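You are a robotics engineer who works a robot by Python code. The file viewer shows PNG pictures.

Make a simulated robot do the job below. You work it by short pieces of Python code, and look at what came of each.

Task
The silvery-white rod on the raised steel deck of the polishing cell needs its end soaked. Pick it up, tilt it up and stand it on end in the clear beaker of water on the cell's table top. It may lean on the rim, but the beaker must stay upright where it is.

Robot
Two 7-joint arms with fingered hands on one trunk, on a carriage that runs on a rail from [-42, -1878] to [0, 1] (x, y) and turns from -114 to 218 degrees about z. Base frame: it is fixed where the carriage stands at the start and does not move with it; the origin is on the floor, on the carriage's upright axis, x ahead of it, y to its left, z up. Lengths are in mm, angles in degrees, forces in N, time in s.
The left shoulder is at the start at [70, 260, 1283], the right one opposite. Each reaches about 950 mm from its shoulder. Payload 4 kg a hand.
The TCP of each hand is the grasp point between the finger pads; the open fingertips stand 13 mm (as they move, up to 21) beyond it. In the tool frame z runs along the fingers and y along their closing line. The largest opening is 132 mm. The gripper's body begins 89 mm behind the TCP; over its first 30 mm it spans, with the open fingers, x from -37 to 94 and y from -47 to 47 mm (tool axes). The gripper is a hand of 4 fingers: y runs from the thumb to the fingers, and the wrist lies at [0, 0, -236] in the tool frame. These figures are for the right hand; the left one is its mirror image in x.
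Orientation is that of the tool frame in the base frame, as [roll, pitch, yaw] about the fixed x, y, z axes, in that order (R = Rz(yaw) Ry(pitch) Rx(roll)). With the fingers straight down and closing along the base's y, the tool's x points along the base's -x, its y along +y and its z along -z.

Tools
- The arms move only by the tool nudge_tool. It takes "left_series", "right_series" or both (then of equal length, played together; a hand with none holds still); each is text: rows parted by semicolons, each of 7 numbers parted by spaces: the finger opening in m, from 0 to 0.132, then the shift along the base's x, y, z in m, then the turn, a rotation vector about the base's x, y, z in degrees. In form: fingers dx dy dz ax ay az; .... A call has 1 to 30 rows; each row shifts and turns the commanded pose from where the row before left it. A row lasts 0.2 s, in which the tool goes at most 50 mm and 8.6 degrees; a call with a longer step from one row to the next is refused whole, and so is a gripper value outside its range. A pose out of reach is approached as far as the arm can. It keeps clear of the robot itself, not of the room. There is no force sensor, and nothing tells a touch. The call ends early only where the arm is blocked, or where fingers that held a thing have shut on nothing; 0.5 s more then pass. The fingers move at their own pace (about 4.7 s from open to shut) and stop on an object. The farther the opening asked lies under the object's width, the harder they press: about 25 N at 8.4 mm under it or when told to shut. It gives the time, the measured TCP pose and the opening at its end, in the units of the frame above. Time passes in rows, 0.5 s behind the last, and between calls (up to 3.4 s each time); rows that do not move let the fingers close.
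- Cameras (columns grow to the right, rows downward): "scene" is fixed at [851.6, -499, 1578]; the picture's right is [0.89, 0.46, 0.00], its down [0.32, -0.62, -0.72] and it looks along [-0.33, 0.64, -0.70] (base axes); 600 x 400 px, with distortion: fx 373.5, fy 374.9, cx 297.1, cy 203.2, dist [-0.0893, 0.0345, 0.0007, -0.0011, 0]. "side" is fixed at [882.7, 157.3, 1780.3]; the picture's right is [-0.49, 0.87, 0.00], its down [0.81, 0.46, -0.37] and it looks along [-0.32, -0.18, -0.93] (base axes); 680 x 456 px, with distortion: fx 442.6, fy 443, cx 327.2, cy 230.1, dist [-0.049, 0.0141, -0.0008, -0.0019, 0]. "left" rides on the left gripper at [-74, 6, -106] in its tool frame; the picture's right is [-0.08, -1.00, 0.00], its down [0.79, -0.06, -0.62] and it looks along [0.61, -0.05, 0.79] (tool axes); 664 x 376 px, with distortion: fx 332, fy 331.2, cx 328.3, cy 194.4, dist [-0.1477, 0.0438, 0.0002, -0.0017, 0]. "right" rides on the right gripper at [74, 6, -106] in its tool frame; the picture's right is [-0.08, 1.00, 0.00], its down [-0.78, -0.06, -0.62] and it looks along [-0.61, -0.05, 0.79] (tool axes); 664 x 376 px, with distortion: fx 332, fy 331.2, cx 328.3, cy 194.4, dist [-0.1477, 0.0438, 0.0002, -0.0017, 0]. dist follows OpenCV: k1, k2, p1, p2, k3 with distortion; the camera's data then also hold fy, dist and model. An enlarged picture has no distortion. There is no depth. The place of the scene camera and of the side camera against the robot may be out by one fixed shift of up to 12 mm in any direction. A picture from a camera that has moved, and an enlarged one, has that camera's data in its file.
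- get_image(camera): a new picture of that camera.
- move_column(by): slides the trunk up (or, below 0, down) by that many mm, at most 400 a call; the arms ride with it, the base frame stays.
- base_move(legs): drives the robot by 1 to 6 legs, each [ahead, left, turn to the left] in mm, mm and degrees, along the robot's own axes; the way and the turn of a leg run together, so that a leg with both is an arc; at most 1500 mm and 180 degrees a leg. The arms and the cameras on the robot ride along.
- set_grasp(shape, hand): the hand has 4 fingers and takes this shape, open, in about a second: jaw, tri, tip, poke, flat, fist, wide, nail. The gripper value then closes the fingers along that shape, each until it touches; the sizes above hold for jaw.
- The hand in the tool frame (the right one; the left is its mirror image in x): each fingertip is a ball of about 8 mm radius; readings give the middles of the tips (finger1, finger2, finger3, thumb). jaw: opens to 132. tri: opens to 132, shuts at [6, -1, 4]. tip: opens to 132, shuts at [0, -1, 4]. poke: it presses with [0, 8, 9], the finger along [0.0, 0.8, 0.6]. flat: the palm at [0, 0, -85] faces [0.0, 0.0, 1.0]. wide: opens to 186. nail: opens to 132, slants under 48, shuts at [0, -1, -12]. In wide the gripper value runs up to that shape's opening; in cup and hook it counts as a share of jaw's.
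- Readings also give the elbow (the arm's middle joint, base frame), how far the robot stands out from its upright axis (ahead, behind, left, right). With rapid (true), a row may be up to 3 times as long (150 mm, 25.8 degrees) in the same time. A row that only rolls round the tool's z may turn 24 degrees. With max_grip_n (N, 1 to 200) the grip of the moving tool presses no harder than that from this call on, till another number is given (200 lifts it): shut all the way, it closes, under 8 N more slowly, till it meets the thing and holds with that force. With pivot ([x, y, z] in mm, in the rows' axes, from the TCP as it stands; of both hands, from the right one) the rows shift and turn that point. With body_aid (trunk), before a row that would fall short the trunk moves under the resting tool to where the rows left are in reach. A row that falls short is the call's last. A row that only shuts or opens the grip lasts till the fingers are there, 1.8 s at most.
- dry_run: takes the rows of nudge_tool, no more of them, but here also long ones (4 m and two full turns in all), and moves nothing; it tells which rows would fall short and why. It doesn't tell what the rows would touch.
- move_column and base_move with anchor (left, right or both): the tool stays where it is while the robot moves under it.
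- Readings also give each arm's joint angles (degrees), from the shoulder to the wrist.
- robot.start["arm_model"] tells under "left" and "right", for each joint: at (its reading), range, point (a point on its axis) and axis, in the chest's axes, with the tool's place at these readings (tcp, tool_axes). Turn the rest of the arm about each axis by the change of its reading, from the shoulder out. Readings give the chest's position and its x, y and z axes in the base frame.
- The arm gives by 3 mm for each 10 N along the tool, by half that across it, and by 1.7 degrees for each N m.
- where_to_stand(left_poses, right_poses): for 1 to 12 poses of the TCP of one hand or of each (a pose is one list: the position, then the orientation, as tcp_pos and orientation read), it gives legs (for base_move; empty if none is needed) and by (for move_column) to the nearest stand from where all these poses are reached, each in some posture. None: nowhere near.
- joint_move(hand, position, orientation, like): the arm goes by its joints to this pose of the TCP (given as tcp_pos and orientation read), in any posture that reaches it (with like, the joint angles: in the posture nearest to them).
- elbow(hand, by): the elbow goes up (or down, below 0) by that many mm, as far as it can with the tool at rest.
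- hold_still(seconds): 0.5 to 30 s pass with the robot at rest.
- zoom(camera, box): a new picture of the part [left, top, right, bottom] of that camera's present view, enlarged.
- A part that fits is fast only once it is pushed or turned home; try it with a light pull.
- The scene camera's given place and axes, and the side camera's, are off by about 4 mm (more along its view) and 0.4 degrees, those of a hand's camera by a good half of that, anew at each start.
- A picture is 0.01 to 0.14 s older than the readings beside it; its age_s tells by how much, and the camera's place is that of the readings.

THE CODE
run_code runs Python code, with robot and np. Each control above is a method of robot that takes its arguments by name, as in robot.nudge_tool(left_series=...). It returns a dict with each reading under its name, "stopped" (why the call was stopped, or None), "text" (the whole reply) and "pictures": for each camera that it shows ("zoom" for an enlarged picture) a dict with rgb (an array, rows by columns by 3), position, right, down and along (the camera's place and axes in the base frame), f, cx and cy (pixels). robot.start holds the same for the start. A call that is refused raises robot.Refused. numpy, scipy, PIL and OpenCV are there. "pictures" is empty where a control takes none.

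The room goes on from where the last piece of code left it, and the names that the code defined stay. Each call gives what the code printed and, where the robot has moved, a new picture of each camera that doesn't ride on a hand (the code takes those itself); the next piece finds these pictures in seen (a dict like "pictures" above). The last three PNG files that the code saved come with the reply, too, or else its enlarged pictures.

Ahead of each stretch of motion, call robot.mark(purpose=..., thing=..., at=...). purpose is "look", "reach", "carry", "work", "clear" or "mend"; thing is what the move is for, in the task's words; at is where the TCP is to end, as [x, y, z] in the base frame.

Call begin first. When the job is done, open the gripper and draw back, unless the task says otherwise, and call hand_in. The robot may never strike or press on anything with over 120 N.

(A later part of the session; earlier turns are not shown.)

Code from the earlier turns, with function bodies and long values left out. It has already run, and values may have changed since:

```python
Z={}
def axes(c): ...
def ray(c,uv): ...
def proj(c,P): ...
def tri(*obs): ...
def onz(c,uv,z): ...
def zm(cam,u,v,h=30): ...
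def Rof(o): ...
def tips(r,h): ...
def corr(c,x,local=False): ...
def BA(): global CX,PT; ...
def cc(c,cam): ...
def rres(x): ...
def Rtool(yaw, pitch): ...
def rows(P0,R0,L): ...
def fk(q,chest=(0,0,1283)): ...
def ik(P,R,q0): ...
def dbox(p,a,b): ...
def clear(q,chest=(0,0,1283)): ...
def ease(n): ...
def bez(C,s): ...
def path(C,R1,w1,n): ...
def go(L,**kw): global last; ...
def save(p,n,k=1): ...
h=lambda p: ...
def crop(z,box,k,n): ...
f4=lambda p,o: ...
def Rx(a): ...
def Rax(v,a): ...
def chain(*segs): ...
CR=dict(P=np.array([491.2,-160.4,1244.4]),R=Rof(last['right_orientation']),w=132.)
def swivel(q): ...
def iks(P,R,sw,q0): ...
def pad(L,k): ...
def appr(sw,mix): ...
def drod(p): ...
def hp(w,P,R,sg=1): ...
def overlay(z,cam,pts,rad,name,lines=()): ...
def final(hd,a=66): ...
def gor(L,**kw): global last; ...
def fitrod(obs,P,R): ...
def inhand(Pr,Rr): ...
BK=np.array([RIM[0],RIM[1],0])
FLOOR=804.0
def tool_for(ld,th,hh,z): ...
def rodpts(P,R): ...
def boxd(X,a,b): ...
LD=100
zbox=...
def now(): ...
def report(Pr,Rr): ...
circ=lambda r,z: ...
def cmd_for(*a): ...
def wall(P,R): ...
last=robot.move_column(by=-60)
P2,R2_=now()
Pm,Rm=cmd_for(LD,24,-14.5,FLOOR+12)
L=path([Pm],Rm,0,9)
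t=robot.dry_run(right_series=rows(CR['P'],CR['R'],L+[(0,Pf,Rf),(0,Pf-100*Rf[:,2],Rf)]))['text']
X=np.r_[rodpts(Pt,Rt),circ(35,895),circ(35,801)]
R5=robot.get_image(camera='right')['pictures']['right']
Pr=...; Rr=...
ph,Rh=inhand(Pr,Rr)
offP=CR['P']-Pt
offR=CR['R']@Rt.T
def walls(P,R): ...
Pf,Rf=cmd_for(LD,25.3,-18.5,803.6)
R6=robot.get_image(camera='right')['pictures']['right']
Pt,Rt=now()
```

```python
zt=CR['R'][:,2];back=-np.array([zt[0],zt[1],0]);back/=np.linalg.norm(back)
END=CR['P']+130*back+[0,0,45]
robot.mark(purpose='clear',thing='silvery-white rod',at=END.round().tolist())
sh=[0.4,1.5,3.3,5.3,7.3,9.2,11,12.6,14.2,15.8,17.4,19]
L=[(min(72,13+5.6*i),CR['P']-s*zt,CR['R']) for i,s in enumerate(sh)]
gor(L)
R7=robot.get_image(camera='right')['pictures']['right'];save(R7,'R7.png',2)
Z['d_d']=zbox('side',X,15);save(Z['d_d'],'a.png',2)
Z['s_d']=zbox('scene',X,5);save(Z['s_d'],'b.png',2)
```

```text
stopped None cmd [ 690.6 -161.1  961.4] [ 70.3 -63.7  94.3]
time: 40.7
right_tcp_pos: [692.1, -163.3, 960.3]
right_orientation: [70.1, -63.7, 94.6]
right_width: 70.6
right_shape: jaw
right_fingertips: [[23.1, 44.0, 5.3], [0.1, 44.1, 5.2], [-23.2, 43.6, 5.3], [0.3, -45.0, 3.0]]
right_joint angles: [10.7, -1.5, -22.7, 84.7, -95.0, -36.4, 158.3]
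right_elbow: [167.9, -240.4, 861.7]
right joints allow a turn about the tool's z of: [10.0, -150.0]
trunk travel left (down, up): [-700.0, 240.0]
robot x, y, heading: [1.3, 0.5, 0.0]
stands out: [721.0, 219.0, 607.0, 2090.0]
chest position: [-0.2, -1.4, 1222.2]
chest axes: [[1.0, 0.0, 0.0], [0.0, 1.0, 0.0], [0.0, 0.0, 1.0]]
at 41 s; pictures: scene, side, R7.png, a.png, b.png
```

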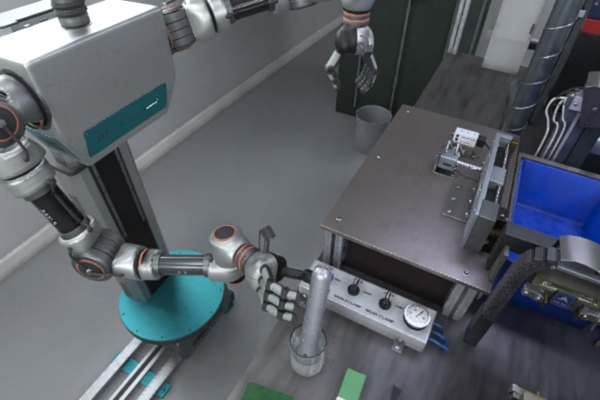

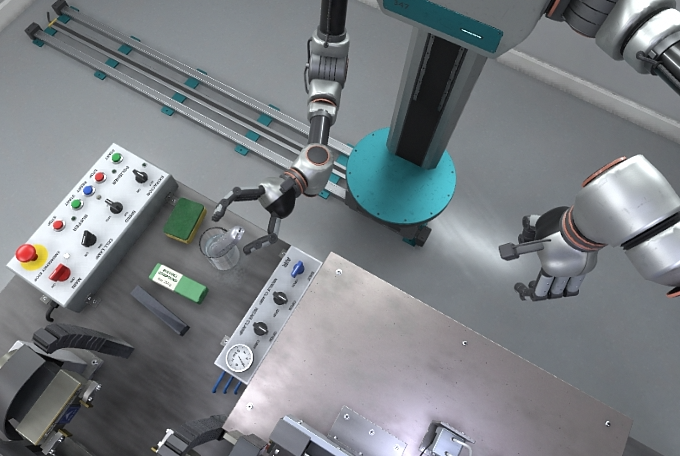

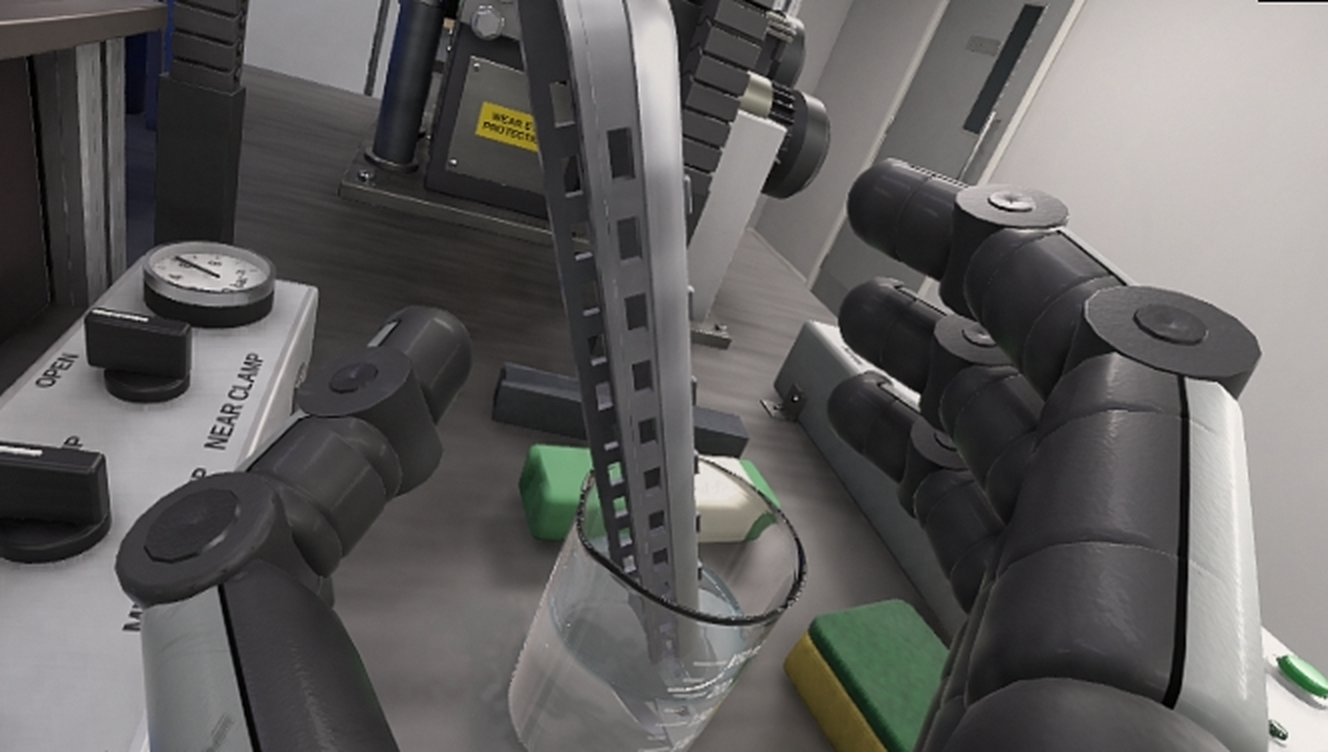

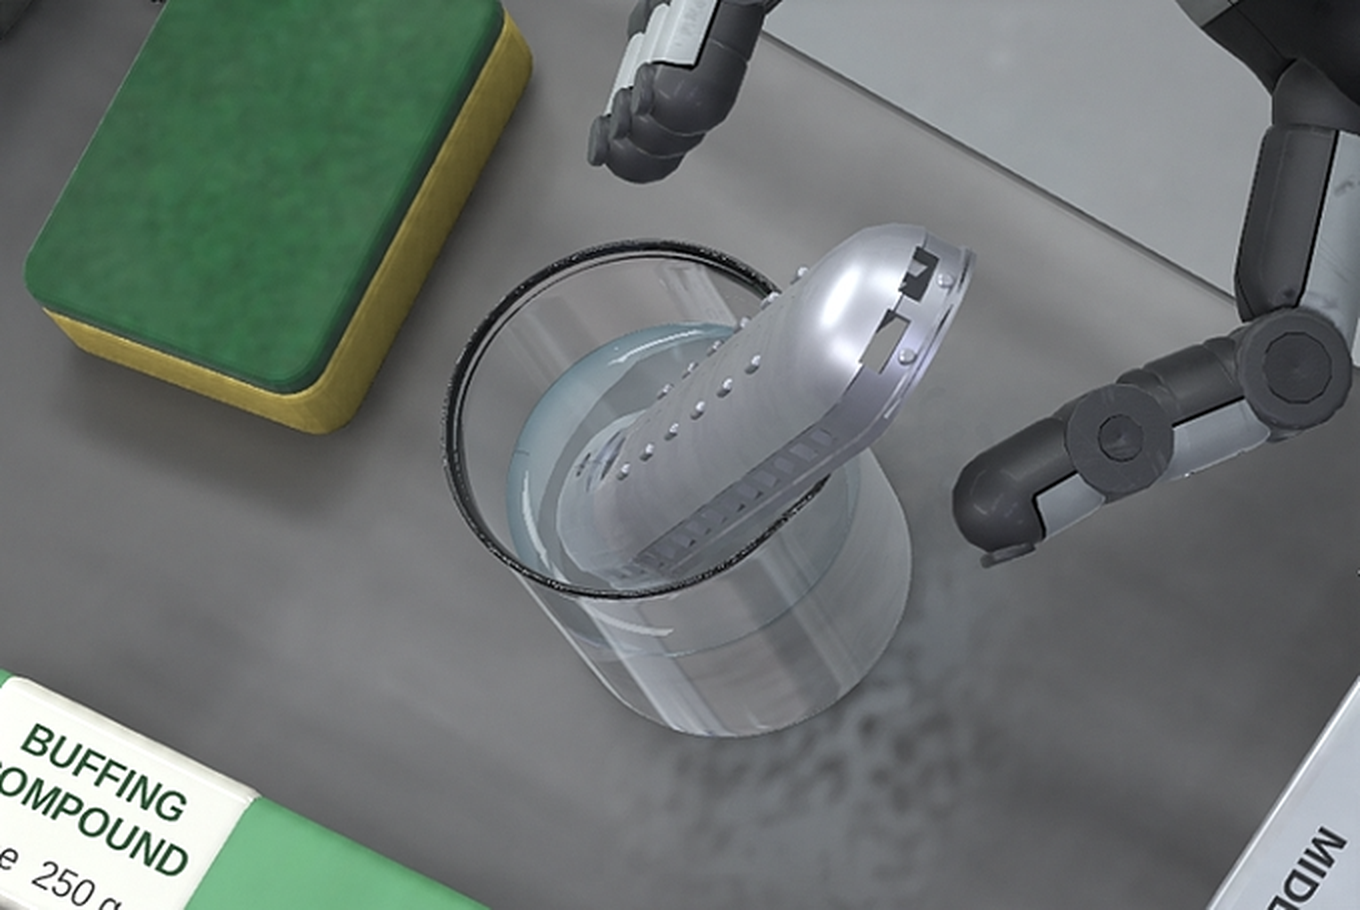

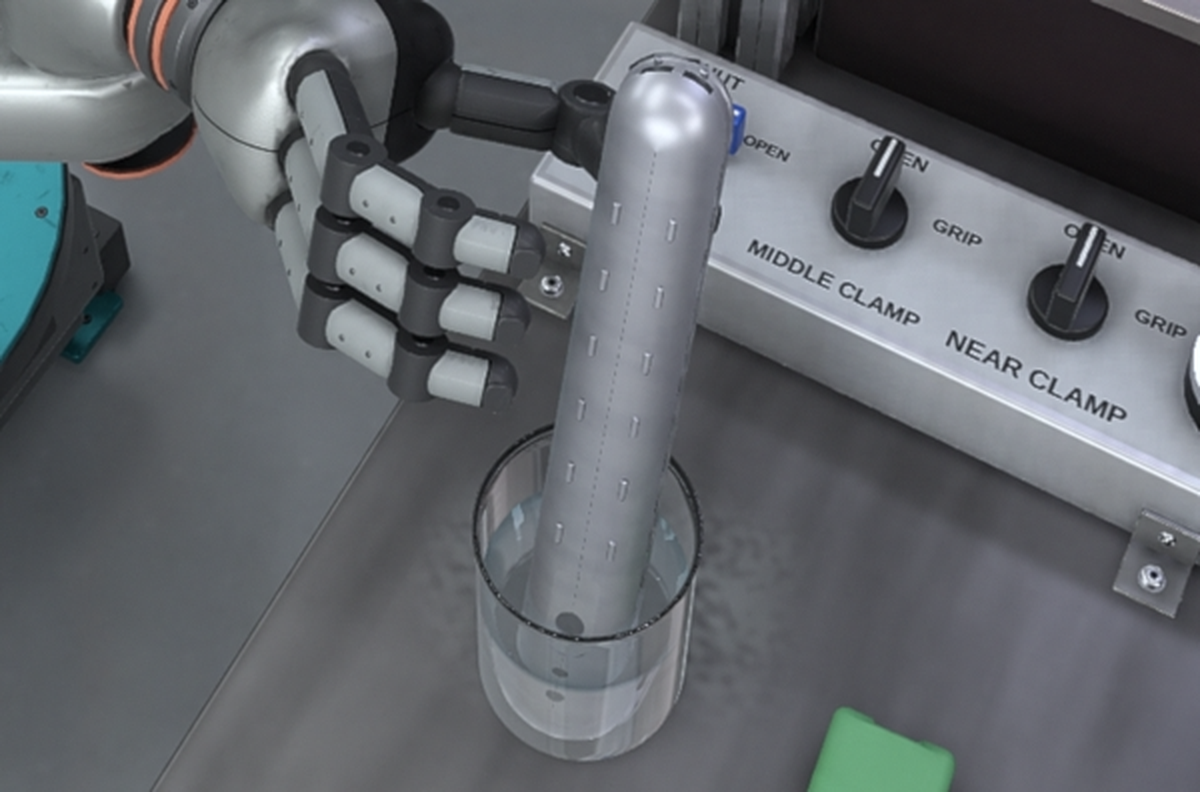

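```python
L=path([CR['P']+60*back+[0,0,8],END],CR['R'],115,8)
t=robot.dry_run(right_series=rows(CR['P'],CR['R'],L))['text'];print(t[:150])
if t.startswith('every'): gor(L)
R8=robot.get_image(camera='right')['pictures']['right'];save(R8,'R8.png',2)
Z['d_e']=zbox('side',X,15);save(Z['d_e'],'a.png',2)
Z['s_e']=zbox('scene',X,5);overlay(Z['s_e'],'scene',[],1,'b.png',[circ(34.4,894.9)])
Pr,Rr=fitrod([(cc(Z['d_d'],'side'),dict(t1b=(625,471),t2b=(648,451),t3b=(672,431),t4b=(698,409),t5b=(725,386),t6b=(755,363))),
 (cc(Z['s_d'],'scene'),dict(t1a=(560,533),t1b=(612,549),t3a=(582,409),t3b=(636,426),t6b=(673,230),t6a=(617,213)))],Pr,Rr)
report(Pr,Rr)
```

```text
every row is in reach
right fingertips at the last pose, as now bent (base frame): [[575.0, -164.0, 1048.0], [576.0, -175.0, 1027.0], [577.0, -184.0, 
stopped None cmd [ 582.4 -135.2 1009.2] [ 70.3 -63.7  94.3]
time: 42.8
right_tcp_pos: [585.7, -136.1, 1009.1]
right_orientation: [70.5, -63.9, 94.1]
right_width: 111.6
right_shape: jaw
right_fingertips: [[22.9, 65.7, 6.2], [-0.8, 65.6, 4.8], [-22.6, 64.7, 6.1], [-0.5, -66.6, 3.7]]
right_joint angles: [-3.5, -6.2, -27.0, 106.2, -91.0, -38.0, 140.4]
right_elbow: [77.0, -208.4, 852.9]
right joints allow a turn about the tool's z of: [30.0, -100.0]
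trunk travel left (down, up): [-700.0, 240.0]
robot x, y, heading: [1.3, 0.5, 0.0]
stands out: [648.0, 218.0, 607.0, 2090.0]
chest position: [-0.2, -1.5, 1222.2]
chest axes: [[1.0, 0.0, 0.0], [0.0, 1.0, 0.0001], [0.0, -0.0001, 1.0]]
fit [  0.5   0.8 -12.2   0.7  -2.1  -0. ] max res 0.48
tip h,w,z -17.6 -0.5 805.3 lean [25.9  0.4] twist -1.2
at 43 s; pictures: scene, side, R8.png, a.png, b.png
```

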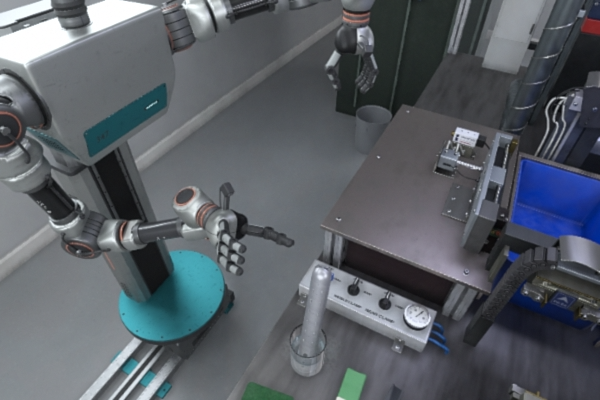

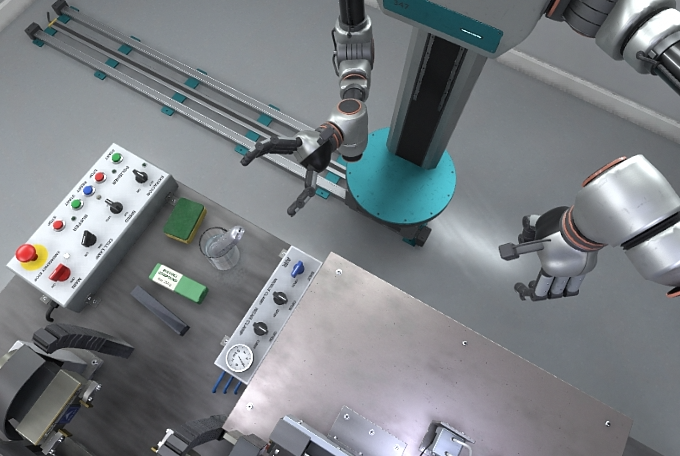

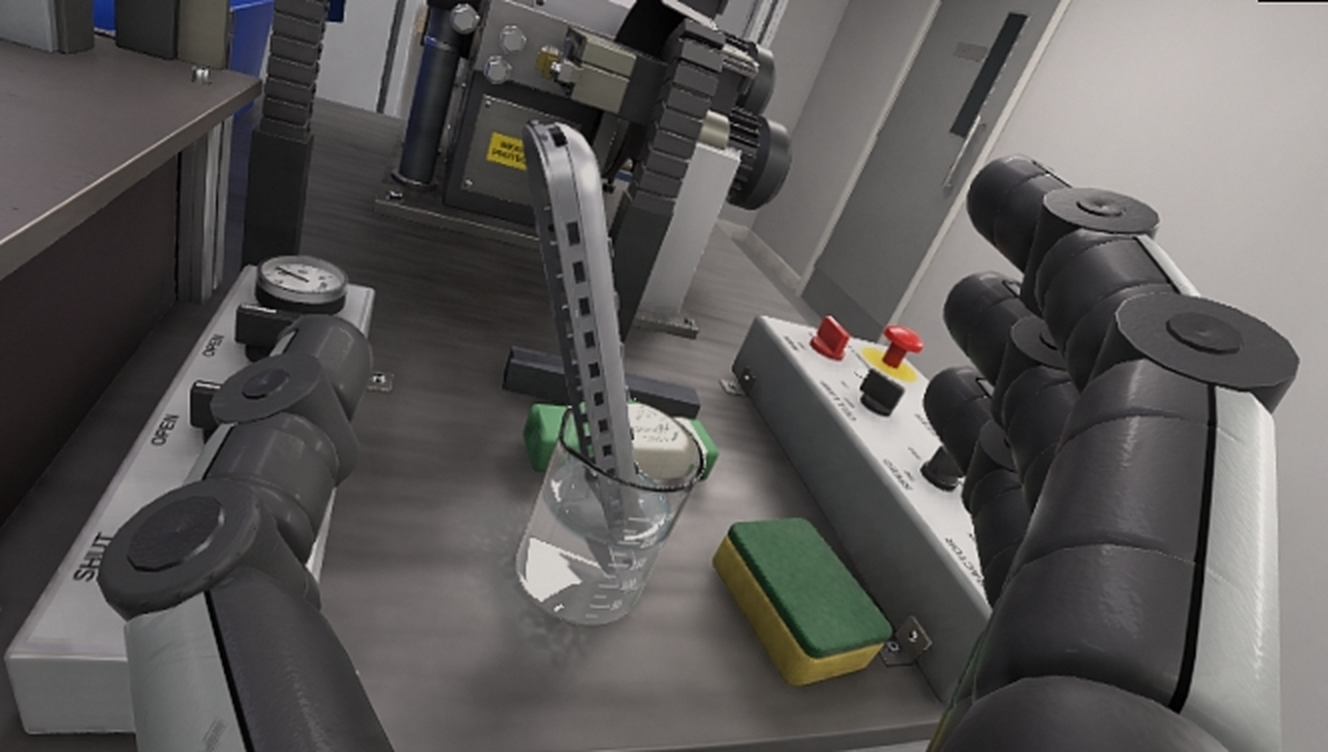

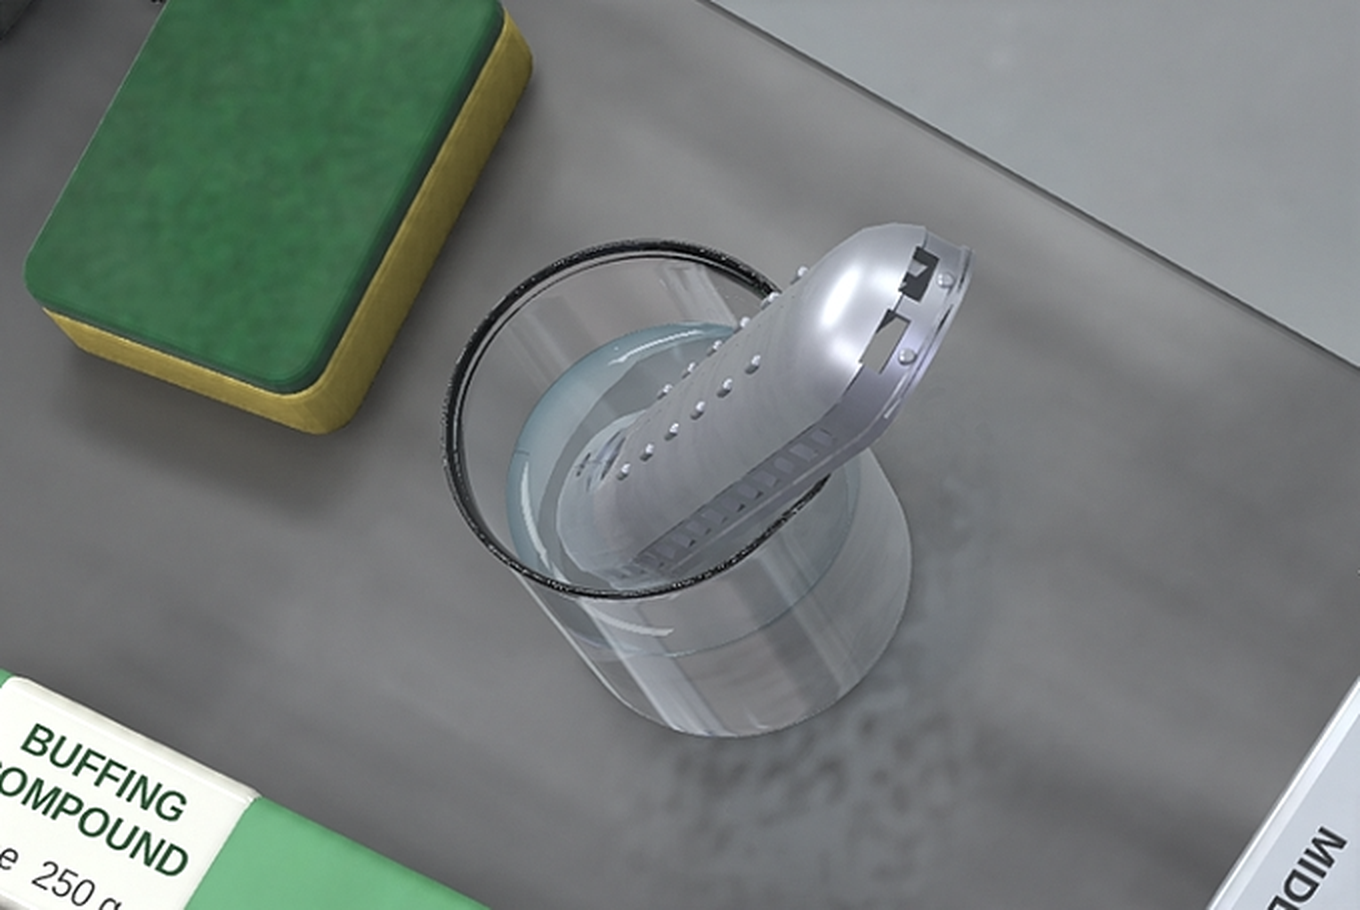

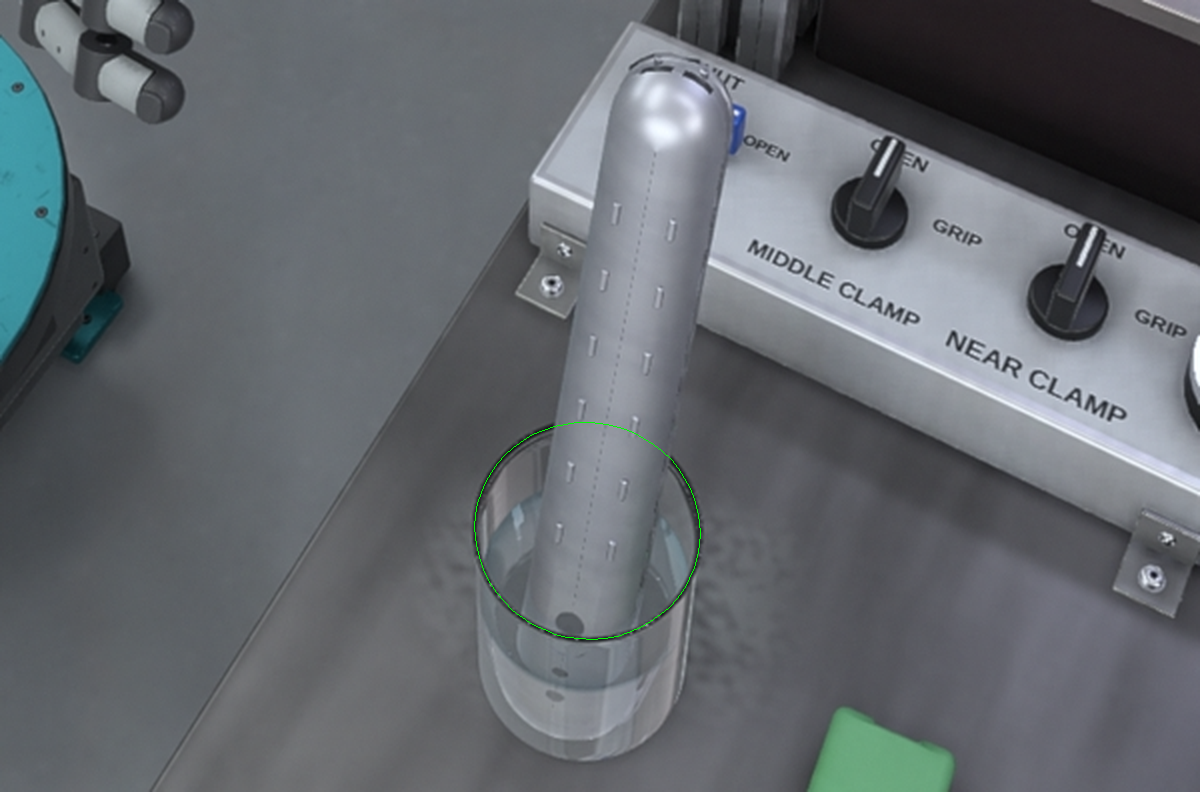

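Request:
hand_in()

```text
Handed in.
```

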